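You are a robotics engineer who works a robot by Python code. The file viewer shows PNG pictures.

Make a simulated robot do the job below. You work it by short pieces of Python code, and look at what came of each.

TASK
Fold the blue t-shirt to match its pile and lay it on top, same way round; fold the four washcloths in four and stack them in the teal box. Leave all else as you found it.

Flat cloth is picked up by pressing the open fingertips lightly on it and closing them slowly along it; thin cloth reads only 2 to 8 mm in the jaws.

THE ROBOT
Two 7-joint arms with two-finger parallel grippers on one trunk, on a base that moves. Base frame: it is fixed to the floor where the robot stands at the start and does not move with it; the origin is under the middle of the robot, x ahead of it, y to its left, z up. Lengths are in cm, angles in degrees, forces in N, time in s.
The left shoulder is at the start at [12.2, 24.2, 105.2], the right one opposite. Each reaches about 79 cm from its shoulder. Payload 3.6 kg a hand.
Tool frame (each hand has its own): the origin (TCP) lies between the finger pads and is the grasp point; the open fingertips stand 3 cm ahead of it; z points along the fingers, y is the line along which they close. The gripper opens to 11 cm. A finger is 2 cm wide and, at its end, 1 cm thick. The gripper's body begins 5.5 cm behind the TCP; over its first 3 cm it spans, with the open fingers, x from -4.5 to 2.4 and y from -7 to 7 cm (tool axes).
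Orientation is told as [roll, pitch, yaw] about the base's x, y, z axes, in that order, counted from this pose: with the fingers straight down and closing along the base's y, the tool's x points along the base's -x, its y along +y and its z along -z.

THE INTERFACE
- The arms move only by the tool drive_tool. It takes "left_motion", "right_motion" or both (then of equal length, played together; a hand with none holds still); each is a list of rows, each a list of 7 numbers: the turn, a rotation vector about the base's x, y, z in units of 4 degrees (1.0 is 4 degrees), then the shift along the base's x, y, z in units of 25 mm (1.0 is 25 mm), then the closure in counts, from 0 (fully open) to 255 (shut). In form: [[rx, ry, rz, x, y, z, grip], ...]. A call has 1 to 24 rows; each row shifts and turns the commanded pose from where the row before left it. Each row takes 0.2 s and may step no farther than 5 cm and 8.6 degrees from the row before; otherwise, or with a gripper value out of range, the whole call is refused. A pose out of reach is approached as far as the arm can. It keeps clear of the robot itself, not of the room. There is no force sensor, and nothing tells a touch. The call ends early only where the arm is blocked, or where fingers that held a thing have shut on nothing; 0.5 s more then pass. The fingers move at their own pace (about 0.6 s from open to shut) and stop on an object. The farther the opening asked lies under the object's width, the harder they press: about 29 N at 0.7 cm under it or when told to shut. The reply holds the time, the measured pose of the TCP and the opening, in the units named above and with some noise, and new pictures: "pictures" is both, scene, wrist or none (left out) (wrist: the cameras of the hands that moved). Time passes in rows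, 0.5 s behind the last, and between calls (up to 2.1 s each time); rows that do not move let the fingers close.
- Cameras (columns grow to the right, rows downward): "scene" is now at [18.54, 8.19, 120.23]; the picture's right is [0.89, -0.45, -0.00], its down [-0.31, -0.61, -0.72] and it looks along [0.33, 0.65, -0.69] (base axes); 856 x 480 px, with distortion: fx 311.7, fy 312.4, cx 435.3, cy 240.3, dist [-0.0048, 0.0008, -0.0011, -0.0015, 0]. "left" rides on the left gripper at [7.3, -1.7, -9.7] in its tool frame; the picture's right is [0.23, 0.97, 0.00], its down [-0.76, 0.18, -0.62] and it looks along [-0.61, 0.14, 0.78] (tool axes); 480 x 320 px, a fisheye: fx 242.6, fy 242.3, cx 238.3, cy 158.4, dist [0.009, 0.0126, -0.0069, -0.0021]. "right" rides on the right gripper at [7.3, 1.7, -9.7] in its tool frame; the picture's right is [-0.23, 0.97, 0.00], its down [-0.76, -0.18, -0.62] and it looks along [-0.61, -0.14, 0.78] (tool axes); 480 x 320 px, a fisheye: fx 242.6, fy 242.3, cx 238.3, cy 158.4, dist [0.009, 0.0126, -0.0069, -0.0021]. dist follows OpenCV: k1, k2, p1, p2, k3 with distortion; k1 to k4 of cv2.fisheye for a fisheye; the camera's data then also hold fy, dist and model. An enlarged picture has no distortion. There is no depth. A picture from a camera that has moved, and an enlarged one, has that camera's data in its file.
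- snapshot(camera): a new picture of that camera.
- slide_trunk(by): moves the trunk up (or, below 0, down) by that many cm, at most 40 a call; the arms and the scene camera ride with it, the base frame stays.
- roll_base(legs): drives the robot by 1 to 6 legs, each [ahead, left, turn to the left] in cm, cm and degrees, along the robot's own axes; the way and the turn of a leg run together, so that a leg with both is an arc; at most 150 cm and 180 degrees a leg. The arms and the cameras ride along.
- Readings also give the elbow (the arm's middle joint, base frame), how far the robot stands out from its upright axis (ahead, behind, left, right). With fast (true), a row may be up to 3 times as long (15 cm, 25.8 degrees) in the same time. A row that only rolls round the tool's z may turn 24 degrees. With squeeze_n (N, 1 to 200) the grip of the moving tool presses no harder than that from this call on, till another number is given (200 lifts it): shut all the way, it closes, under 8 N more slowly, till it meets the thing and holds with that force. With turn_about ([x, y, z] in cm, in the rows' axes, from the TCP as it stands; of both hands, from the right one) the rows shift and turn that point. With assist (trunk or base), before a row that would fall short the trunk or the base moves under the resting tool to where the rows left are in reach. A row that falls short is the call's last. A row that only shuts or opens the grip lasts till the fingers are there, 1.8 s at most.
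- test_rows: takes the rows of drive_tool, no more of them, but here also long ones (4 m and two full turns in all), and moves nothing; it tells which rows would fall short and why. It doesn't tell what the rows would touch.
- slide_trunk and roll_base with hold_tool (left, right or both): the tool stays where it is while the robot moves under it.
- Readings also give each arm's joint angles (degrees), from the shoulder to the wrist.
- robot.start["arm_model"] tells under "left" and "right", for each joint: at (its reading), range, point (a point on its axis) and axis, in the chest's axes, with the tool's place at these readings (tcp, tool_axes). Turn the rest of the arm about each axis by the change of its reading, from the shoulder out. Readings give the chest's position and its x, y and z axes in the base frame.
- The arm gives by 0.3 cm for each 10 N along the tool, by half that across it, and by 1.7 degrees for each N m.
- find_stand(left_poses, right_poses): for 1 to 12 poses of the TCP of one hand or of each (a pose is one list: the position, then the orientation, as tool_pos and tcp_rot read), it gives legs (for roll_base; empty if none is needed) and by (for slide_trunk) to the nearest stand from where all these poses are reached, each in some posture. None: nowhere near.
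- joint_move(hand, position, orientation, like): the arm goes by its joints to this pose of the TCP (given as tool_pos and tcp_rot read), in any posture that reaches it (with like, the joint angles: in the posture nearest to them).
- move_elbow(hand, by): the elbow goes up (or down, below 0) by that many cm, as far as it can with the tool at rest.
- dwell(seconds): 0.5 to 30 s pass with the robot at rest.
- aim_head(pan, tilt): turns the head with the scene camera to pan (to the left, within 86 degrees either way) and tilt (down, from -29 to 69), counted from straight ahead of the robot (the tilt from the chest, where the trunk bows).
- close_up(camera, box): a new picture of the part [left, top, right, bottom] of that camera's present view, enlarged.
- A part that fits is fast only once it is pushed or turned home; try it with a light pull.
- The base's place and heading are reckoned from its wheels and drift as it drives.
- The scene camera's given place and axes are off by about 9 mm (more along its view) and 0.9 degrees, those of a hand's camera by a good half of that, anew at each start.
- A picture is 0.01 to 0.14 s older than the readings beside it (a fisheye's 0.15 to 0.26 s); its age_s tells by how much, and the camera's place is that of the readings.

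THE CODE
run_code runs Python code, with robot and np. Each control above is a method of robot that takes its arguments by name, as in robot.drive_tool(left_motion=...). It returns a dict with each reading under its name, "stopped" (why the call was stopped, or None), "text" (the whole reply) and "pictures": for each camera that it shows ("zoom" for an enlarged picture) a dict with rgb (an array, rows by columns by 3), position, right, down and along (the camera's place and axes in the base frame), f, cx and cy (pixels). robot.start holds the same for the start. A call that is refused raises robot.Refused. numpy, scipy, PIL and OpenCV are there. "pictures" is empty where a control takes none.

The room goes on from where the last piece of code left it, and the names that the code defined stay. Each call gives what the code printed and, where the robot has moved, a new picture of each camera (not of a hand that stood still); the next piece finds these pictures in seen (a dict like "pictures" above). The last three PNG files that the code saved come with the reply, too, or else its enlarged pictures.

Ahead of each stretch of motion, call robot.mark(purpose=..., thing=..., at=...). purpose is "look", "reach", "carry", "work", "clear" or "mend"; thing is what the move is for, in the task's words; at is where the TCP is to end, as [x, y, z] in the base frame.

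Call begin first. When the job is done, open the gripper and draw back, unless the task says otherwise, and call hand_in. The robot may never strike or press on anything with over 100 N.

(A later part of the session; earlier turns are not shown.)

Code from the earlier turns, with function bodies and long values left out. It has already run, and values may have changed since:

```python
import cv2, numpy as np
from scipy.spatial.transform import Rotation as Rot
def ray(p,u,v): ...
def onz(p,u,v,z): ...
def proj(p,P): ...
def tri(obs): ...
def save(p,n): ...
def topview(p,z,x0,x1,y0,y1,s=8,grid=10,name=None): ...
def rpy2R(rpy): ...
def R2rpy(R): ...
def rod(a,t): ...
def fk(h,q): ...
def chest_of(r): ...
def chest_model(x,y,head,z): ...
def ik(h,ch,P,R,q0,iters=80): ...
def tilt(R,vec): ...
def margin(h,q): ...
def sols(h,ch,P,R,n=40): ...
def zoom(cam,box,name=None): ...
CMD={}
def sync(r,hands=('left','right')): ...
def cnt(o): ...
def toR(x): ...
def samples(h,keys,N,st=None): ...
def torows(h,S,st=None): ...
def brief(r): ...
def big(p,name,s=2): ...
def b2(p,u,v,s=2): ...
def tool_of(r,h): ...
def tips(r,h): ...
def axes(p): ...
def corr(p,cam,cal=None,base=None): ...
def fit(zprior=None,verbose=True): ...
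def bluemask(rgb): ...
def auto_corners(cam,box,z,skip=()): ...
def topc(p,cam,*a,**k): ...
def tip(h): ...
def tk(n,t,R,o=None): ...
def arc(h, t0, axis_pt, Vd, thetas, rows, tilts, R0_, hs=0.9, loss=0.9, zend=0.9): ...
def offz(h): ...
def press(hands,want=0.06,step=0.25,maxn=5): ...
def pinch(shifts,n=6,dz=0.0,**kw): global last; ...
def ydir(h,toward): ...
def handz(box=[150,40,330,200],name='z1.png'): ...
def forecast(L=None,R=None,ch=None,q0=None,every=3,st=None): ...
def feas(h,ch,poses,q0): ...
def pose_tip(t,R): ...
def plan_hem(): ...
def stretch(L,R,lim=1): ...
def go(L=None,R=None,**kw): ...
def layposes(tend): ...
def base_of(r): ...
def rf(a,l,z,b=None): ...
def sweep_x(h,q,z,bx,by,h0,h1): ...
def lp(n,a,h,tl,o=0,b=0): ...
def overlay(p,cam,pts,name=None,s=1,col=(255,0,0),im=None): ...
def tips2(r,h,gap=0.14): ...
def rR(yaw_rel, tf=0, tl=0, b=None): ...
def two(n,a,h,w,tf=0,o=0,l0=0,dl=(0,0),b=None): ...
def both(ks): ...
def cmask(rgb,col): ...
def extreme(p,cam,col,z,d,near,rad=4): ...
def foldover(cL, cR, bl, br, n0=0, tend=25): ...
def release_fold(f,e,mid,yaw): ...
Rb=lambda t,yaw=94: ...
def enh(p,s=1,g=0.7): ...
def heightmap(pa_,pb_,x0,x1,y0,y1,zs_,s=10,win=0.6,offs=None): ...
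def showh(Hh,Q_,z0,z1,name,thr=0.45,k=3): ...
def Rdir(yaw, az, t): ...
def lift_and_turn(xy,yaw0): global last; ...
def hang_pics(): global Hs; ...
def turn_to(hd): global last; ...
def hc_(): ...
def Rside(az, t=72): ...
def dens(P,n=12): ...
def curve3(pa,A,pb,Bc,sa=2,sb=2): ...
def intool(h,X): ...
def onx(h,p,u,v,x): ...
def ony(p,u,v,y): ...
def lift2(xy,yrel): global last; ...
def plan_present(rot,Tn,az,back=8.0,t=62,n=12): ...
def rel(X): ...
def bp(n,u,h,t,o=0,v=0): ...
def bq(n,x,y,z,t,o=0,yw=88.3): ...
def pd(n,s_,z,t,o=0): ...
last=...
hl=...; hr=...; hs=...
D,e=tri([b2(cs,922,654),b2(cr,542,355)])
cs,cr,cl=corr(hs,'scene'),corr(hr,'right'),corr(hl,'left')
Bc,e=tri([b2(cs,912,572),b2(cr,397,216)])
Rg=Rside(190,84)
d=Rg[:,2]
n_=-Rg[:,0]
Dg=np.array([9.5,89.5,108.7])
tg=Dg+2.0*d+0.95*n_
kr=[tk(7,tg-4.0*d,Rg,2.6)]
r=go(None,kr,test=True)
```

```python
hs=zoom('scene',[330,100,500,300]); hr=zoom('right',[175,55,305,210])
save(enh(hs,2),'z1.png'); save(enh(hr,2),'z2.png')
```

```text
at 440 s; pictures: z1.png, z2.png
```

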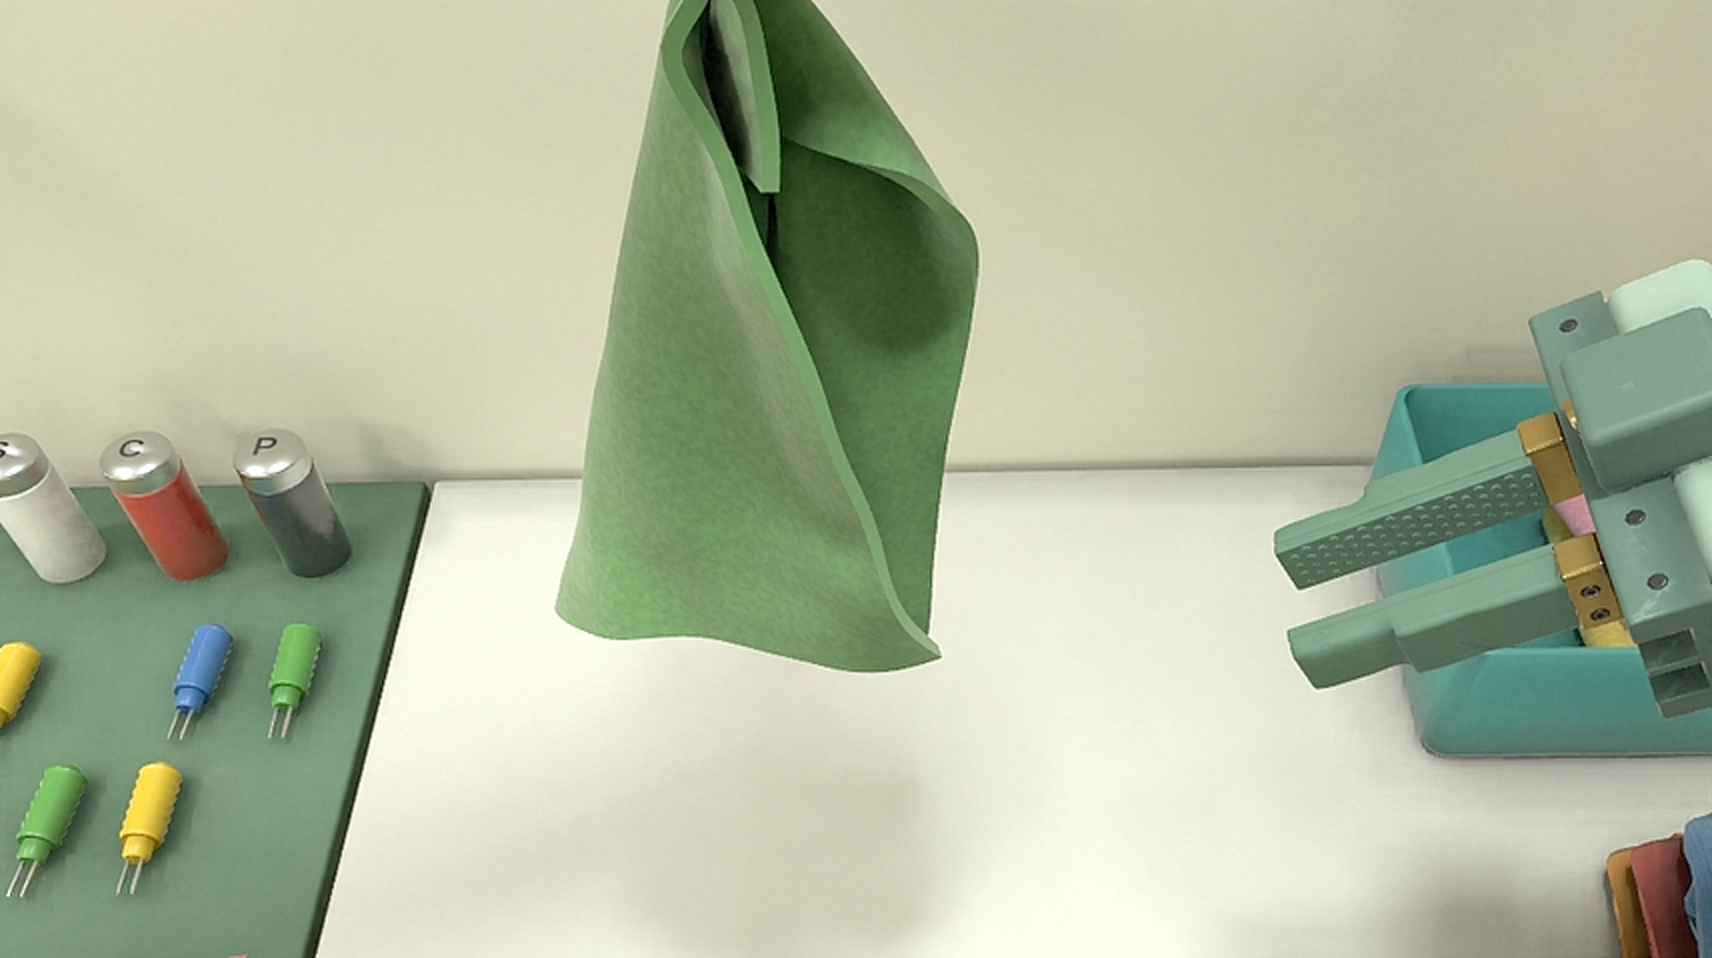

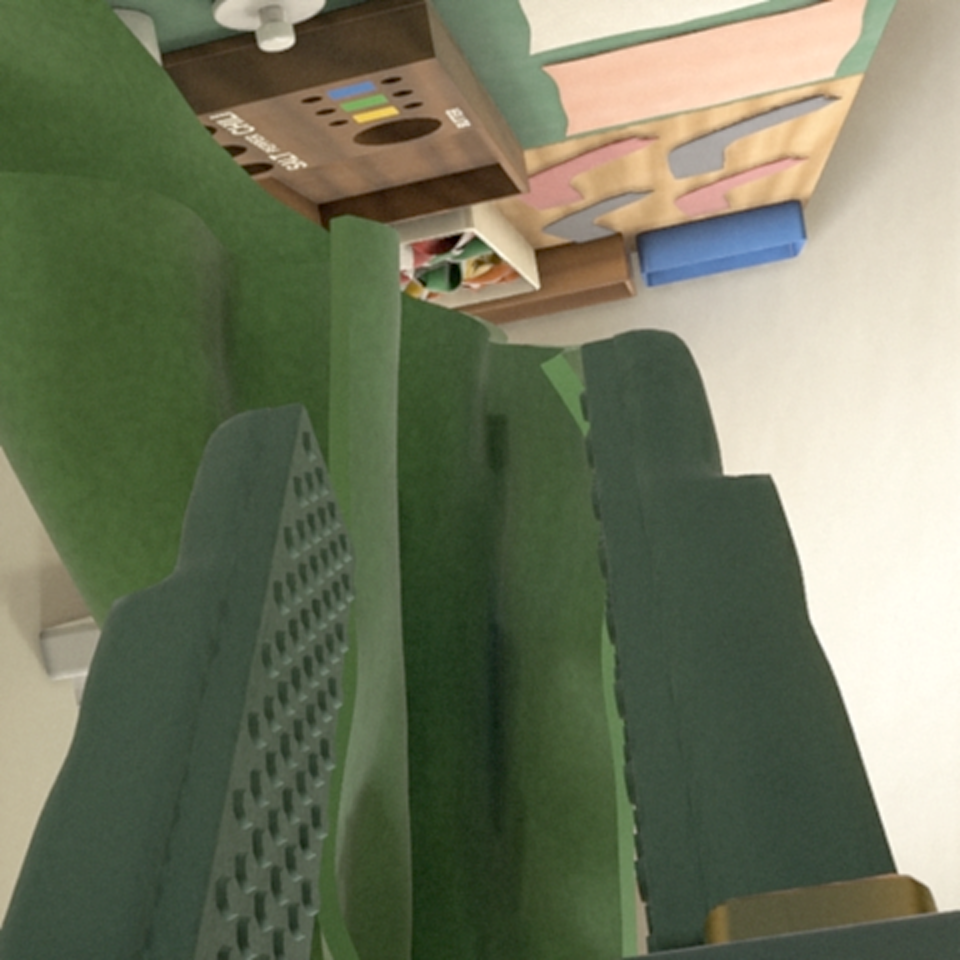

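```python
cs,cr=corr(hs,'scene'),corr(hr,'right')
D,e=tri([b2(cs,941,655),b2(cr,550,361)]); print('D',D,e)
Rg=Rside(190,84); d=Rg[:,2]; n_=-Rg[:,0]
Dg=D+np.array([0,-0.3,0]); tg=Dg+2.0*d+0.95*n_
robot.mark(purpose='mend',thing='green washcloth',at=[float(v) for v in tg-3*d])
if np.linalg.norm(D-[9.9,89.7,108.8])<1.2:
    r=go(None,[tk(8,tg-4.0*d,Rg,2.6)])
    hs=zoom('scene',[380,170,500,280]); hr=zoom('right',[175,55,305,210])
    save(enh(hs,2),'z1.png'); save(enh(hr,2),'z2.png')
```

```text
D [ 10.11  89.66 108.9 ] [0.33, 0.33]
t 441.8 stopped None
  left [4.93, 94.25, 131.14] [0.0, -0.1, -82.0] open 0.37 off [-0.07 -0.05  0.04] 0.1 q [112, 14, -78, 81, 158, -138, -52] elb [-19, 81, 141]
  right [14.9, 90.21, 110.32] [-0.2, -84.0, -169.9] open 2.69 off [-0.01  0.01 -0.05] 0.1 q [51, 47, -67, 103, 160, -52, -75] elb [56, 75, 116]
at 442 s; pictures: scene, right, z1.png, z2.png
```

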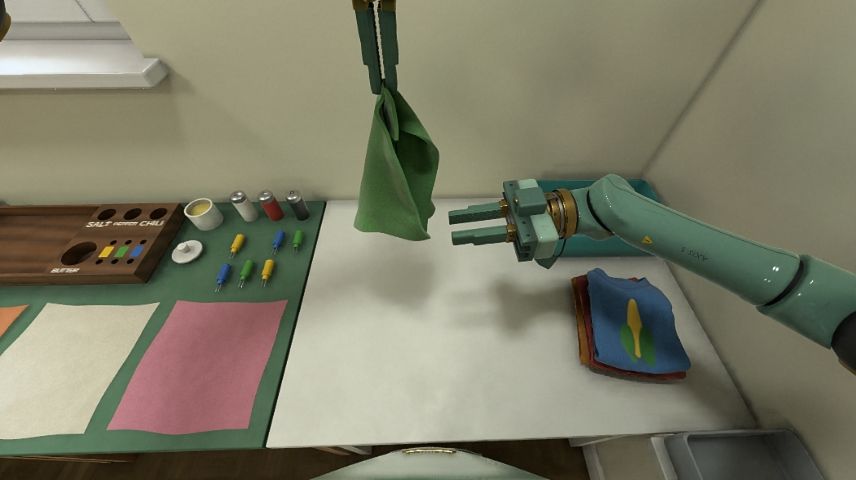

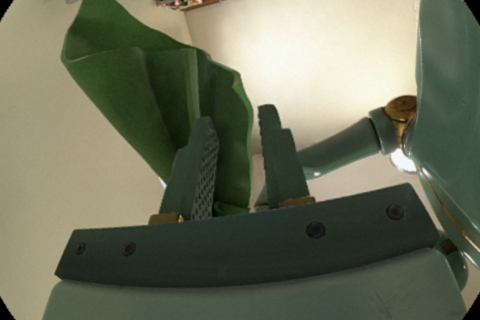

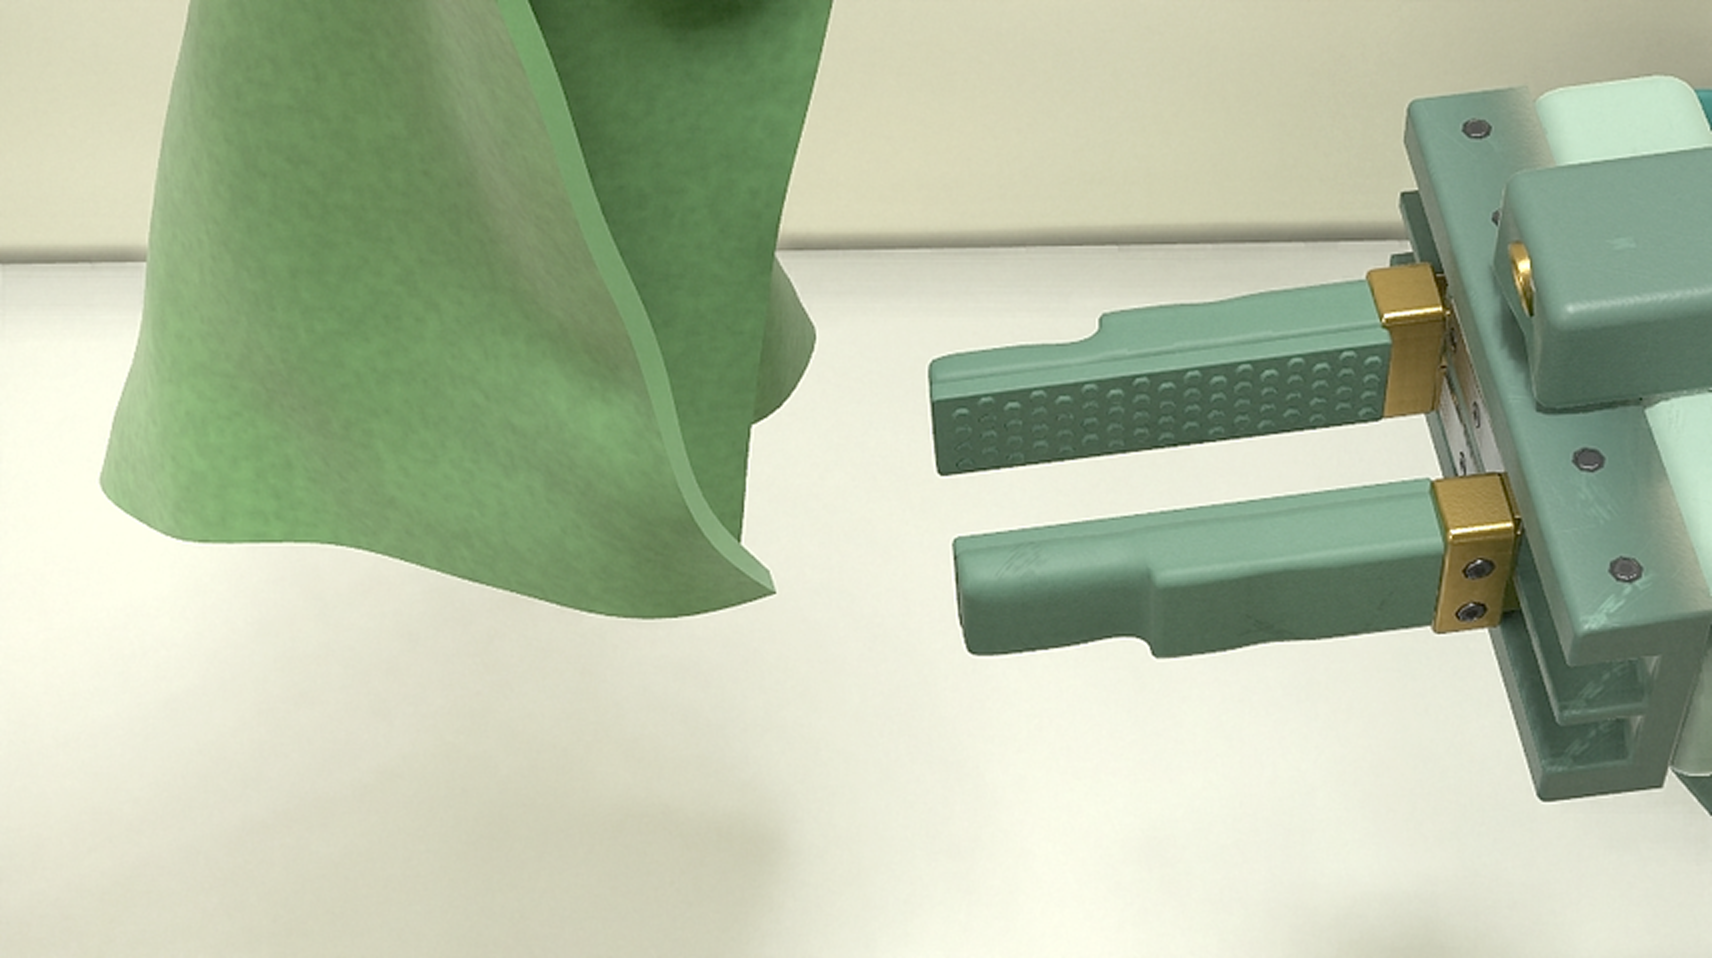

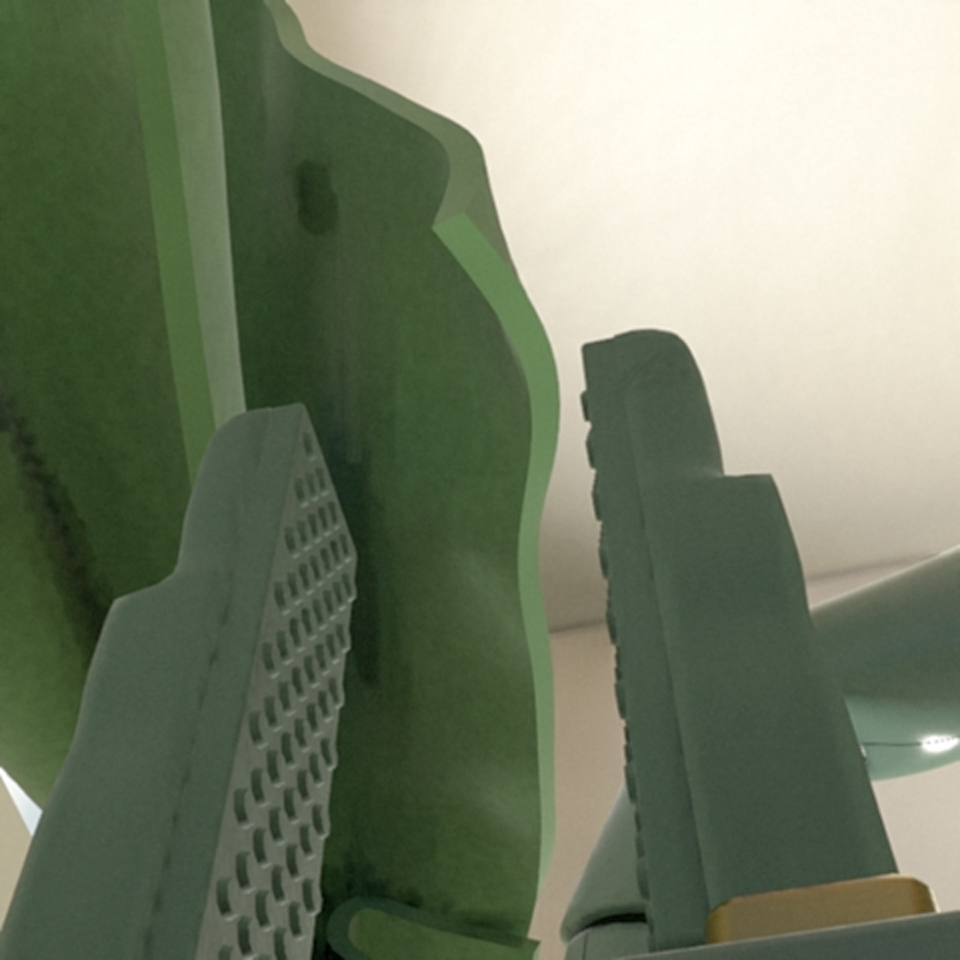

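```python
cs,cr=corr(hs,'scene'),corr(hr,'right')
D,e=tri([b2(cs,773,585),b2(cr,450,221)]); print('D',D,e,intool('right',D))
U=curve3(cr,[(490,268),(525,325),(543,390),(535,500)],cs,[(773,585),(730,545),(690,490),(660,400),(630,310),(590,230)])
for X in U: print(intool('right',X))
print('tips by scene'); 
Rr=rpy2R(last['right_tcp_rot']); Pr=np.array(last['right_tool_pos'])
for x,y in ((1,1.345),(-1,1.345),(1,-1.345),(-1,-1.345)):
    X=Pr+Rr@np.array([x,y,3]); print(x,y,np.round(proj(cs,X)*2),np.round(proj(cr,X)*2))
```

```text
D [  9.7   89.52 108.69] [0.51, 0.51] [ 1.08 -0.22  5.38]
(490, 268) [  9.7  89.2 109.3] 0.43 0
(525, 325) [  9.8  88.8 109.9] 0.3 0
(543, 390) [  9.9  88.6 110.6] 0.06 0
(535, 500) [  8.6  88.9 112.6] 0.01 24
[0.49 0.15 5.34]
[-0.17  0.5   5.28]
[-0.82  0.72  5.18]
[-2.94  0.23  6.14]
tips by scene
1 1.345 [[923. 667.]] [[571. 335.]]
-1 1.345 [[914. 592.]] [[607. 499.]]
1 -1.345 [[901. 537.]] [[311. 392.]]
-1 -1.345 [[892. 460.]] [[367. 546.]]
at 442 s; pictures: none, as the robot has not moved
```

```python
du,dv=-40,63
D,e=tri([b2(cs,773+du,585+dv),b2(cr,450,221-10)]); print('D',D,e,intool('right',D))
U=curve3(cr,[(490,258),(525,315),(543,380),(535,490)],cs,[(u+du,v+dv) for u,v in [(773,585),(730,545),(690,490),(660,400),(630,310),(590,230)]])
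for X in U: print(intool('right',X))
Lw=curve3(cr,[(462,170),(462,140),(420,105),(360,75)],cs,[(u+du,v+dv) for u,v in [(773,592),(700,612),(640,618),(560,603),(450,572),(340,546),(200,541)]])
for X in Lw: print(intool('right',X))
```

```text
D [  9.17  89.06 108.4 ] [0.02, 0.02] [1.3  0.15 6.01]
(490, 258) [  9.   88.7 109.1] 0.0 4
(525, 315) [  8.7  88.5 110. ] 0.01 10
(543, 380) [  8.2  88.4 111.2] 0.01 20
(535, 490) [  7.7  88.8 112.9] 0.02 34
[0.54 0.43 6.18]
[-0.39  0.66  6.42]
[-1.56  0.64  6.8 ]
[-3.38  0.17  7.07]
(462, 170) [  8.5  88.8 108.2] 0.0 7
(462, 140) [  7.7  88.6 108. ] 0.0 15
(420, 105) [  7.8  89.  107.5] 0.0 14
(360, 75) [  2.9  89.5 107.9] 0.0 53
[1.44 0.31 6.76]
[1.51 0.32 7.53]
[ 2.05 -0.07  7.5 ]
[ 1.19 -1.39 12.12]
at 442 s; pictures: none, as the robot has not moved
```

```python
Rr=CMD['right']['R']; sh=Rr@np.array([0.35,0.35,4.9])
r=go(None,[(5,CMD['right']['p']+sh,Rr,2.3)])
hr=zoom('right',[175,75,305,230]); save(enh(hr,2),'z2.png')
hs=zoom('scene',[380,170,500,280]); save(enh(hs,2),'z1.png')
```

```text
t 443.1 stopped None
  left [4.92, 94.25, 131.13] [0.0, -0.1, -82.0] open 0.37 off [-0.08 -0.05  0.03] 0.1 q [112, 14, -78, 81, 158, -138, -52] elb [-19, 81, 141]
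  right [10.23, 89.09, 109.51] [-0.9, -84.0, -169.1] open 2.38 off [0.03 0.07 0.  ] 0.1 q [46, 39, -63, 104, 146, -49, -68] elb [52, 75, 112]
at 443 s; pictures: scene, right, z2.png, z1.png
```

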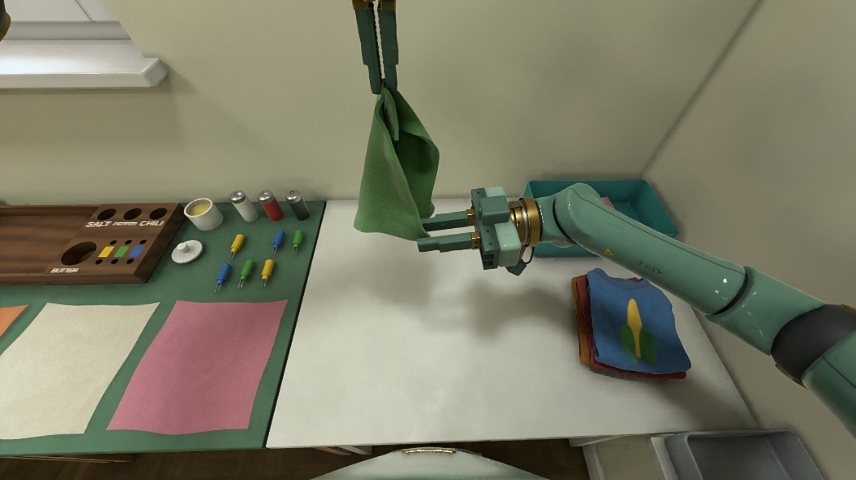

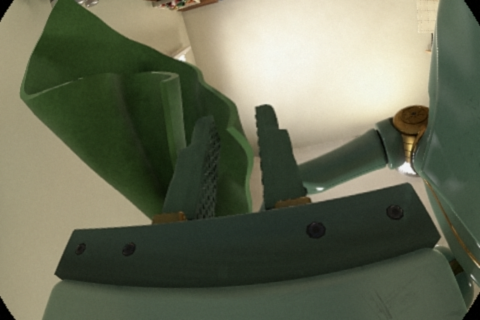

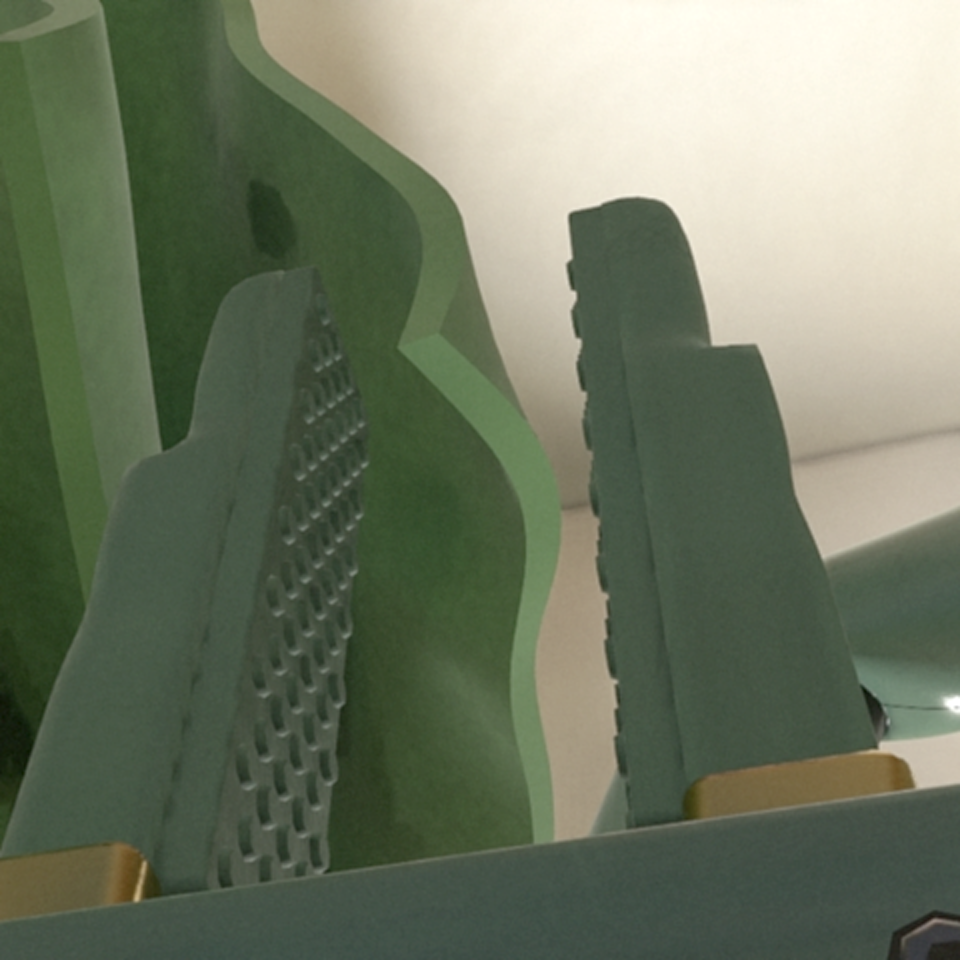

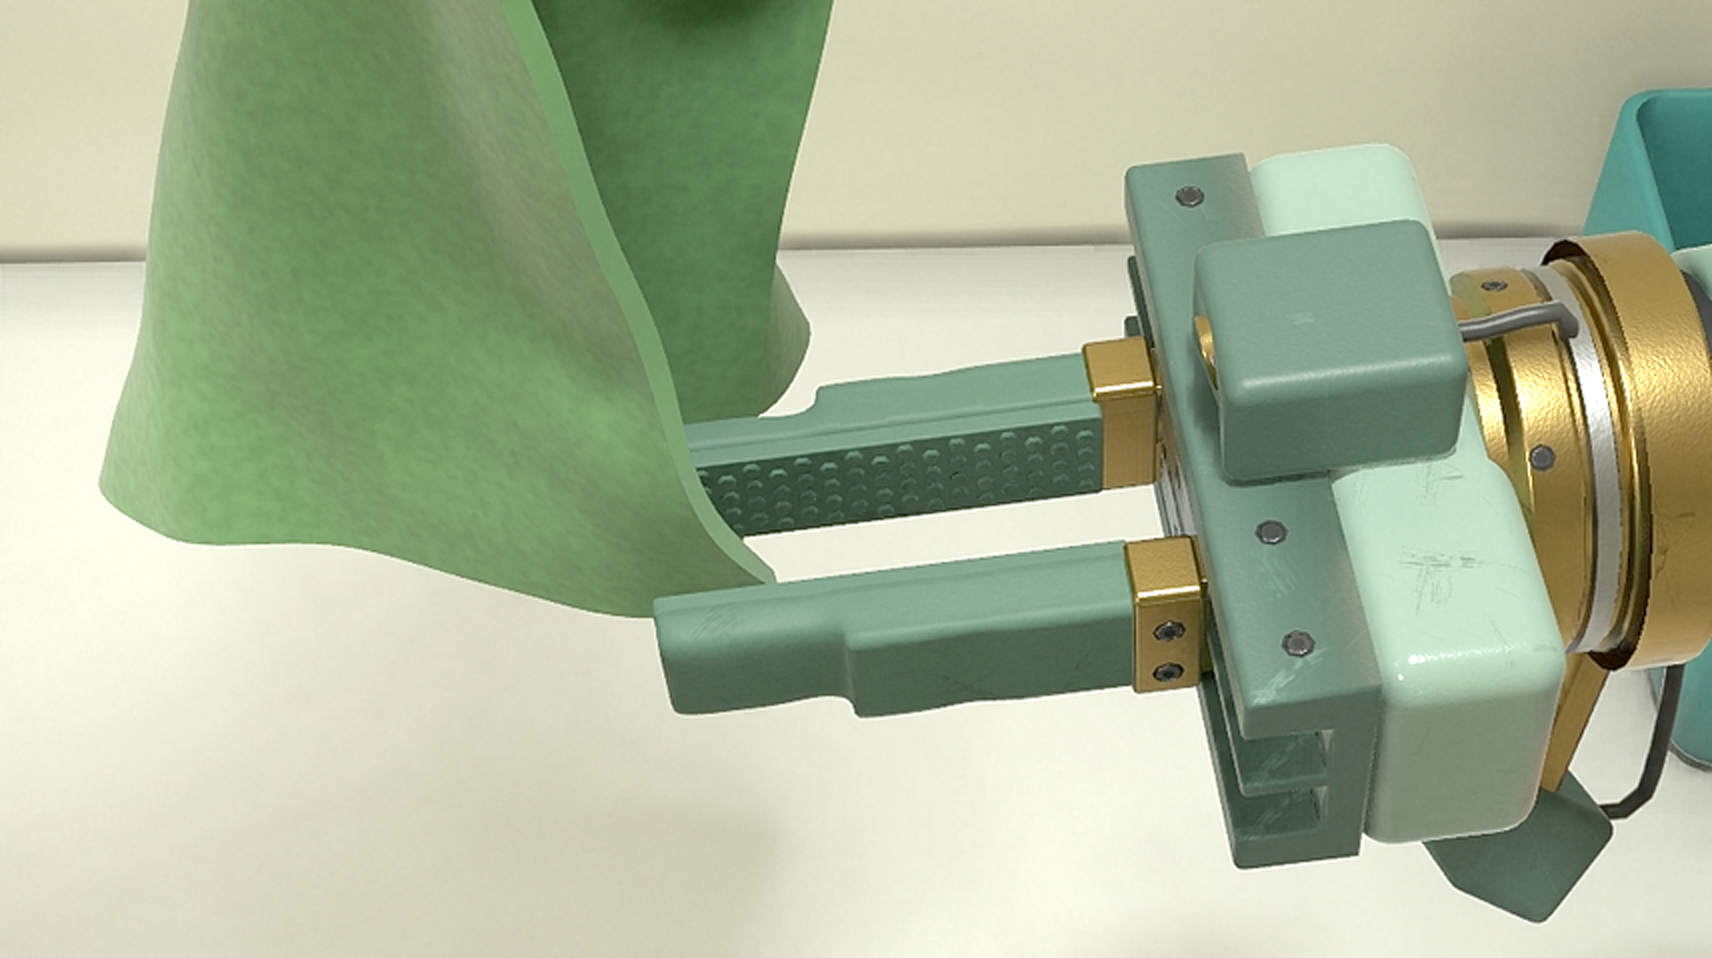

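```python
r=pinch({'right':[0,0,0]},n=3)
kr=[tk(7,[13.5,89,118],Rside(187,45),0),tk(14,[11.5,89.8,128],rR(90),0)]
kl=[tk(7,[-3,91,121.5],Rdir(-45,0,20),0),tk(14,[-0.5,90,114],Rside(0,52),0),tk(16,[-0.7,90,113.7],Rside(0,54),2.4),tk(22,[-8,90,106],Rside(0,62),2.4)]
q=forecast(kl,kr,every=3)
SL=samples('left',kl,22); SR=samples('right',kr,22)
print(np.round(np.linalg.norm((SL[0]+3*SL[1][:,:,2])-(SR[0]+3*SR[1][:,:,2]),axis=1),1), np.linalg.norm(tip('left')-tip('right')))
r=go(kl,kr,test=True); print(r['text'][:200])
hr=zoom('right',[175,75,305,230]); save(enh(hr,2),'z2.png')
```

```text
t 444.5 stopped None
  left [4.93, 94.25, 131.13] [0.0, -0.1, -82.0] open 0.37 off [-0.07 -0.05  0.03] 0.1 q [112, 14, -78, 81, 158, -138, -52] elb [-19, 81, 141]
  right [10.27, 89.06, 109.47] [0.0, -84.0, -170.0] open 0.29 off [ 0.07  0.04 -0.04] 0.0 q [46, 39, -63, 104, 146, -49, -68] elb [52, 75, 112]
left 3 [ 107   24  -76   91  155 -130  -45] err 0.0 elbow [-24.  80. 138.]
left 6 [  99   39  -72  104  147 -117  -38] err 0.0 elbow [-32.  77. 133.]
left 9 [  88   47  -69  108  141 -101  -32] err 0.0 elbow [-35.  74. 129.]
left 12 [ 75  52 -66 111 137 -82 -28] err 0.0 elbow [-37.  71. 125.]
left 15 [ 68  55 -64 112 135 -71 -29] err 0.0 elbow [-38.  69. 123.]
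left 18 [ 61  58 -62 110 140 -70 -40] err 0.0 elbow [-39.  67. 122.]
left 21 [ 51  61 -59 102 149 -72 -57] err 0.0 elbow [-39.  64. 120.]
left 22 [ 50  62 -58 100 150 -72 -59] err 0.0 elbow [-39.  64. 120.]
left elbow max x -19.9 min z 119.6
right 3 [ 62  46 -73 112 134 -46 -47] err 0.0 elbow [ 55.  78. 119.]
right 6 [ 86  50 -81 118 129 -58 -18] err 0.0 elbow [ 56.  79. 128.]
right 9 [107  40 -88 113 136 -79   3] err 0.0 elbow [ 52.  82. 136.]
right 12 [ 124   22  -95   98  153 -100   16] err 0.0 elbow [ 43.  82. 145.]
right 15 [ 130   14 -100   91  160 -110   19] err 0.0 elbow [ 39.  81. 148.]
right 18 [ 130   14 -100   91  160 -110   19] err 0.0 elbow [ 39.  81. 148.]
right 21 [ 130   14 -100   91  160 -110   19] err 0.0 elbow [ 39.  81. 148.]
right 22 [ 130   14 -100   91  160 -110   19] err 0.0 elbow [ 39.  81. 148.]
right elbow max x 56.5 min z 113.6
[19.5 18.4 17.2 16.5 16.6 17.  17.  16.4 15.8 15.7 16.2 17.  17.9 18.4 18.6 18.8 19.8 21.8 24.3 26.8 28.7 29.4] 19.904898409871123
left max step 2.43 max turn 8.1
right max step 2.09 max turn 6.9
every row is in reach
every row is in reach
at 445 s; pictures: scene, right, z2.png
```

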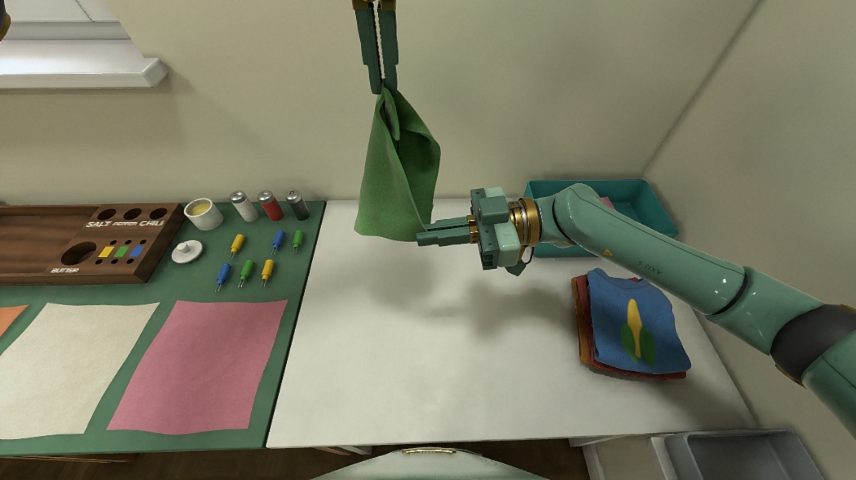

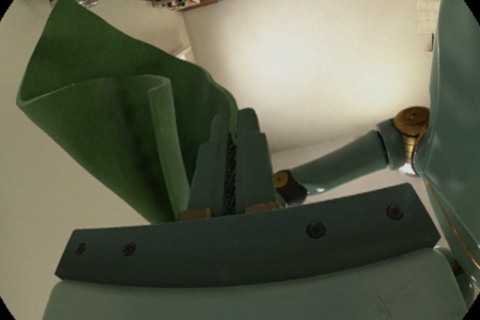

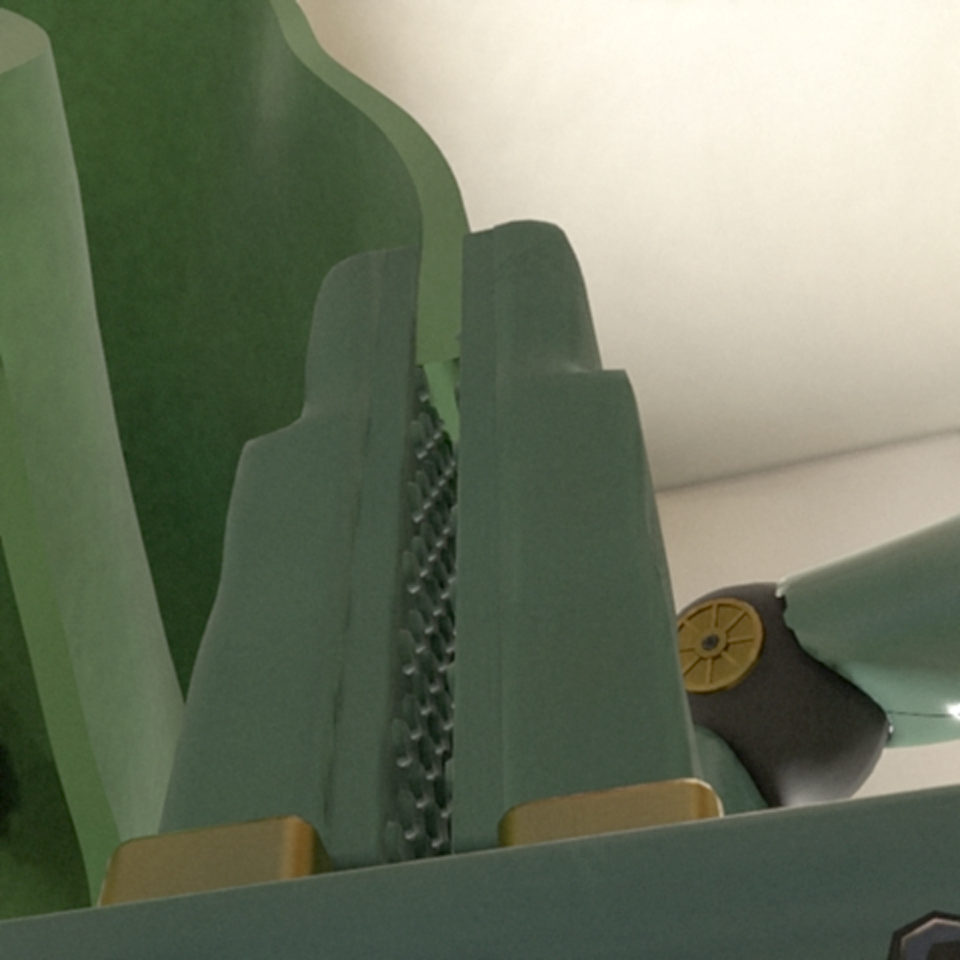

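```python
robot.mark(purpose='mend',thing='green washcloth',at=[11.5,89.8,131])
r=go(kl,kr)
```

```text
t 449.9 stopped None
  left [-10.75, 89.92, 107.43] [0.3, -62.1, -0.2] open 2.38 off [-0.1  -0.08  0.02] 0.2 q [50, 62, -59, 101, 150, -72, -60] elb [-40, 64, 120]
  right [11.54, 89.81, 131.05] [-0.1, -0.3, -175.9] open 0.29 off [0.04 0.01 0.05] 0.4 q [130, 15, -99, 91, 160, -110, 19] elb [39, 81, 148]
at 450 s; pictures: scene, right, left
```

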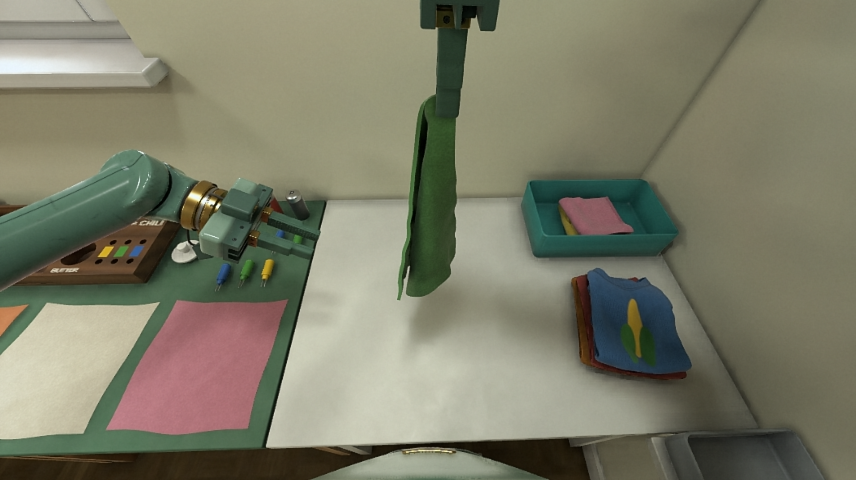

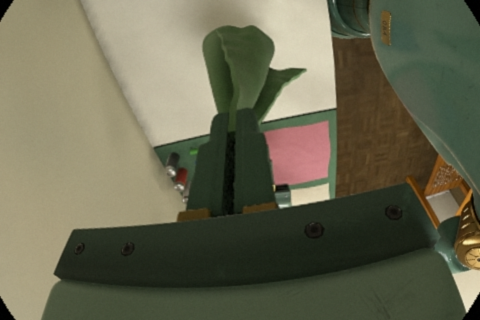

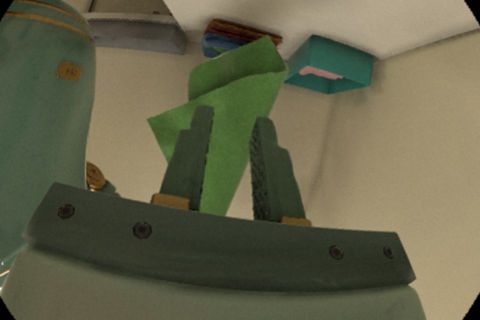

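```python
hang_pics()
```

```text
at 451 s; pictures: z1.png, z2.png, z3.png
```

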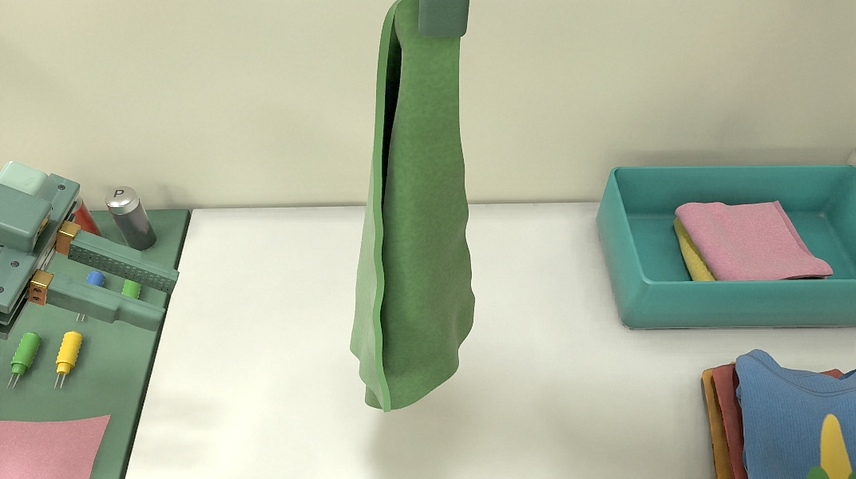

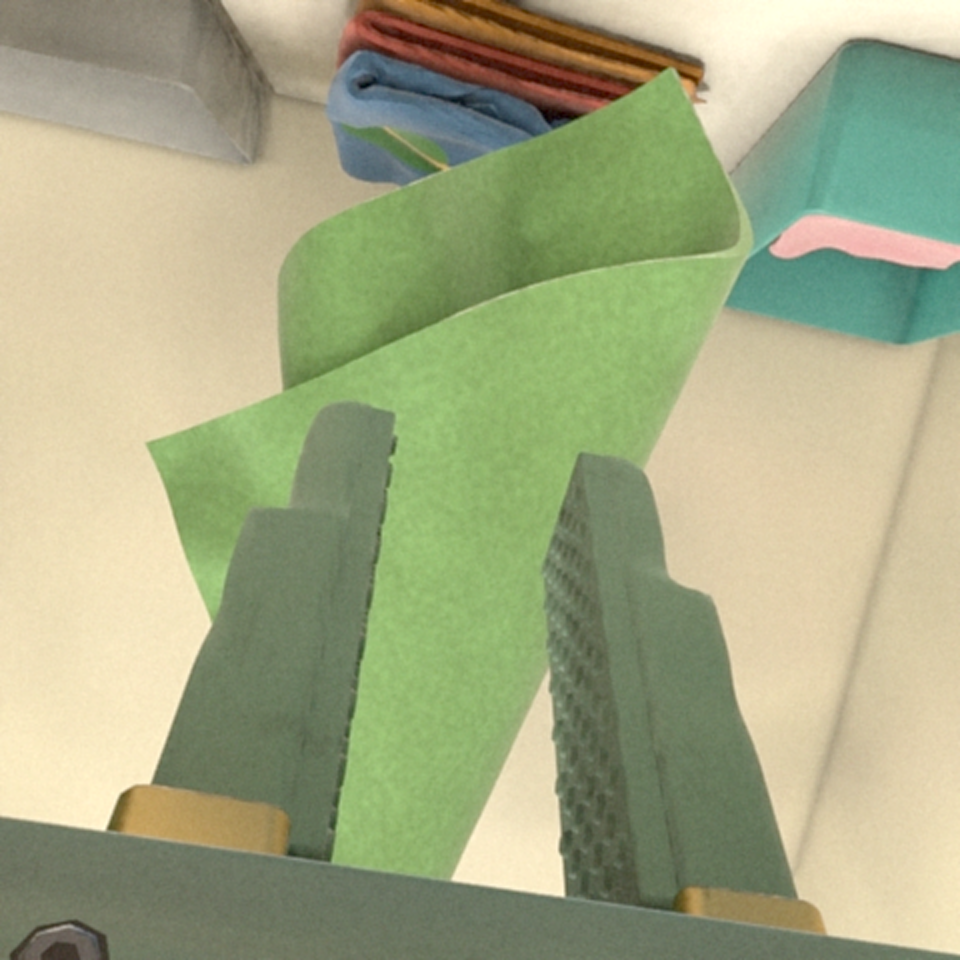

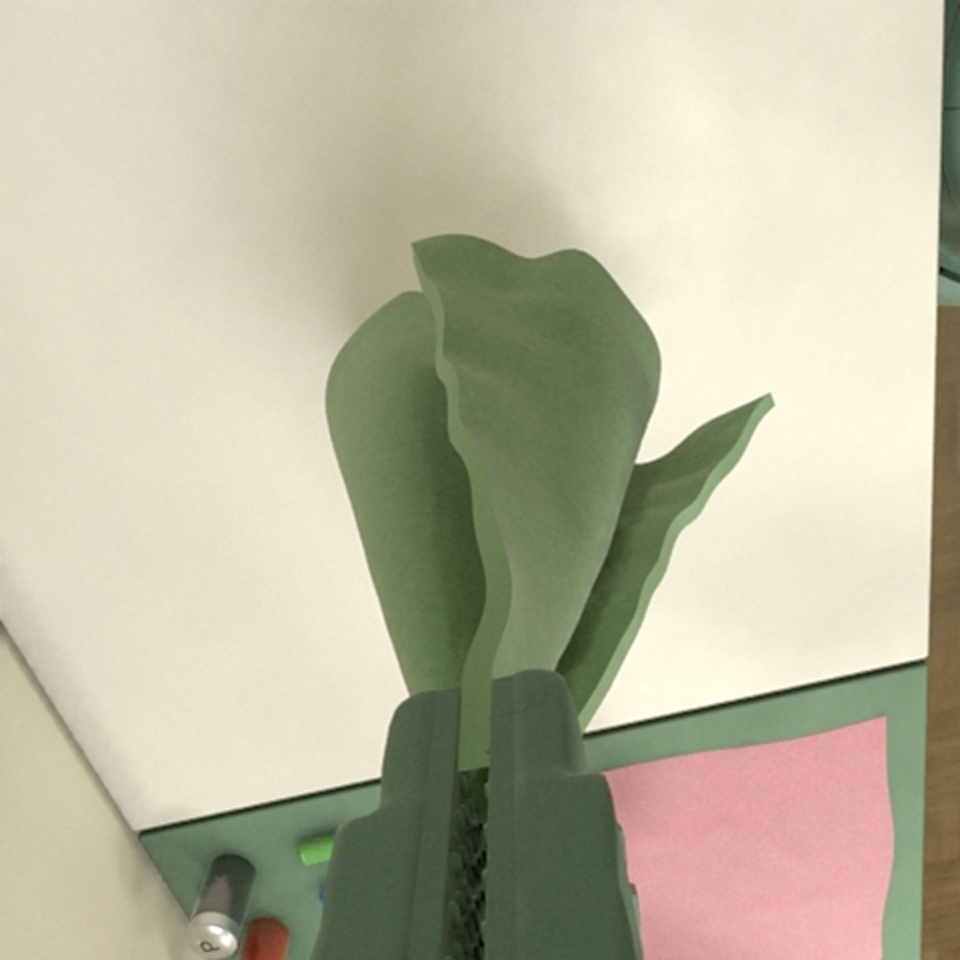

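```python
cs,cl,cr=hc_()
B,e=tri([(cs,388,410),b2(cl,148,443),b2(cr,772,399)]); print(B,e)
print(tri([(cs,388,410),b2(cl,148,443)]),tri([b2(cl,148,443),b2(cr,772,399)]))
T=tip('right'); print('T',T)
print('lower edge'); Lw=curve3(cl,[(200,425),(260,402),(330,372),(400,342)],cr,[(772,395),(720,422),(680,445),(640,463)])
print('upper edge'); U=curve3(cl,[(170,500),(190,560),(212,618)],cr,[(772,399),(735,455),(700,505),(675,535),(650,590),(620,650)])
```

```text
[  9.09  81.49 106.87] [0.06, 0.06, 0.09]
(array([  9.09,  81.44, 106.91]), [0.03, 0.03]) (array([  9.1 ,  81.52, 106.9 ]), [0.07, 0.07])
T [ 11.5  89.8 128. ]
lower edge
(200, 425) [  8.5  83.  106.1] 0.01 11
(260, 402) [  7.5  84.7 105.1] 0.01 27
(330, 372) [  6.9  86.1 104. ] 0.44 36
(400, 342) [  6.6  86.9 102.9] 1.36 36
upper edge
(170, 500) [  9.   82.3 108.5] 0.01 5
(190, 560) [  8.8  83.2 110.1] 0.01 11
(212, 618) [  8.6  84.1 111.7] 0.01 19
at 451 s; pictures: none, as the robot has not moved
```

```python
kl,kr,Bn=plan_present(-80,T+np.array([0.5,0,0]),30,back=6.5,n=12)
q=forecast(kl,kr,every=6)
r=go(kl,kr,test=True); print(r['text'][:200])
robot.mark(purpose='mend',thing='green washcloth',at=[float(v) for v in kl[-1][1]])
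if 'every row is in reach' in r['text'] and 'short' not in r['text']: r=go(kl,kr)
```

```text
B predicted [  3.4   90.73 106.87]
left 6 [ 49  68 -61 119 130 -45 -46] err 0.0 elbow [-41.  61. 122.]
left 12 [ 53  71 -67 136  81 -31   5] err 0.0 elbow [-42.  61. 123.]
left elbow max x -39.6 min z 119.8
right 6 [ 134   14 -105   91  162 -105   54] err 0.0 elbow [ 39.  80. 150.]
right 12 [ 134   14 -105   92  162 -105   94] err 0.0 elbow [ 39.  80. 150.]
right elbow max x 39.3 min z 148.4
left max step 1.11 max turn 3.1
right max step 0.05 max turn 7.7
every row is in reach
every row is in reach
t 456.4 stopped None
  left [-3.98, 86.5, 112.18] [-0.4, -62.1, 30.3] open 2.38 off [-0.12 -0.04  0.05] 0.2 q [54, 71, -68, 136, 82, -30, 4] elb [-42, 61, 123]
  right [11.99, 89.77, 130.95] [-0.2, -0.1, 104.0] open 0.29 off [-0.01 -0.03 -0.05] 0.2 q [138, 13, -110, 92, 164, -100, 89] elb [39, 79, 151]
at 456 s; pictures: scene, right, left
```

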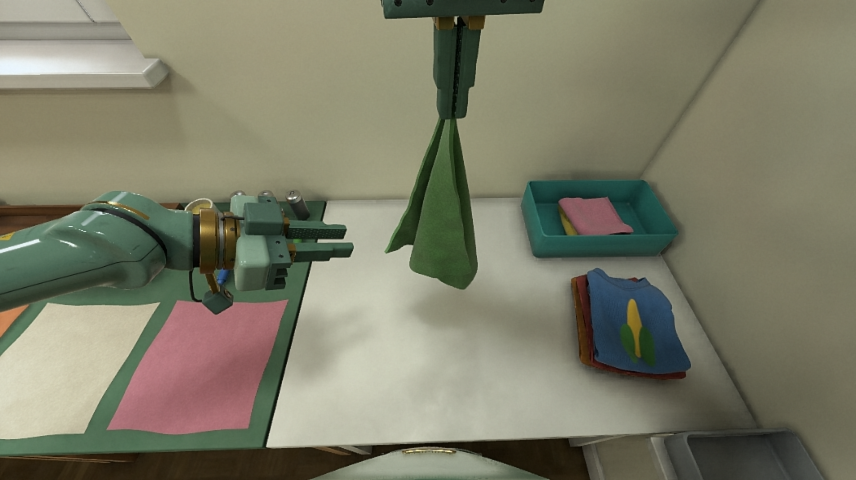

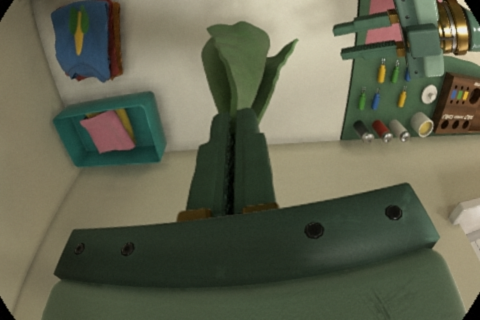

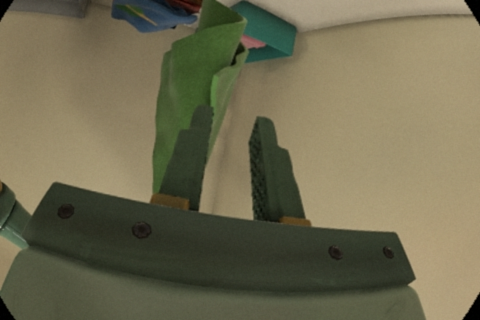

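```python
hang_pics()
```

```text
at 458 s; pictures: z1.png, z2.png, z3.png
```

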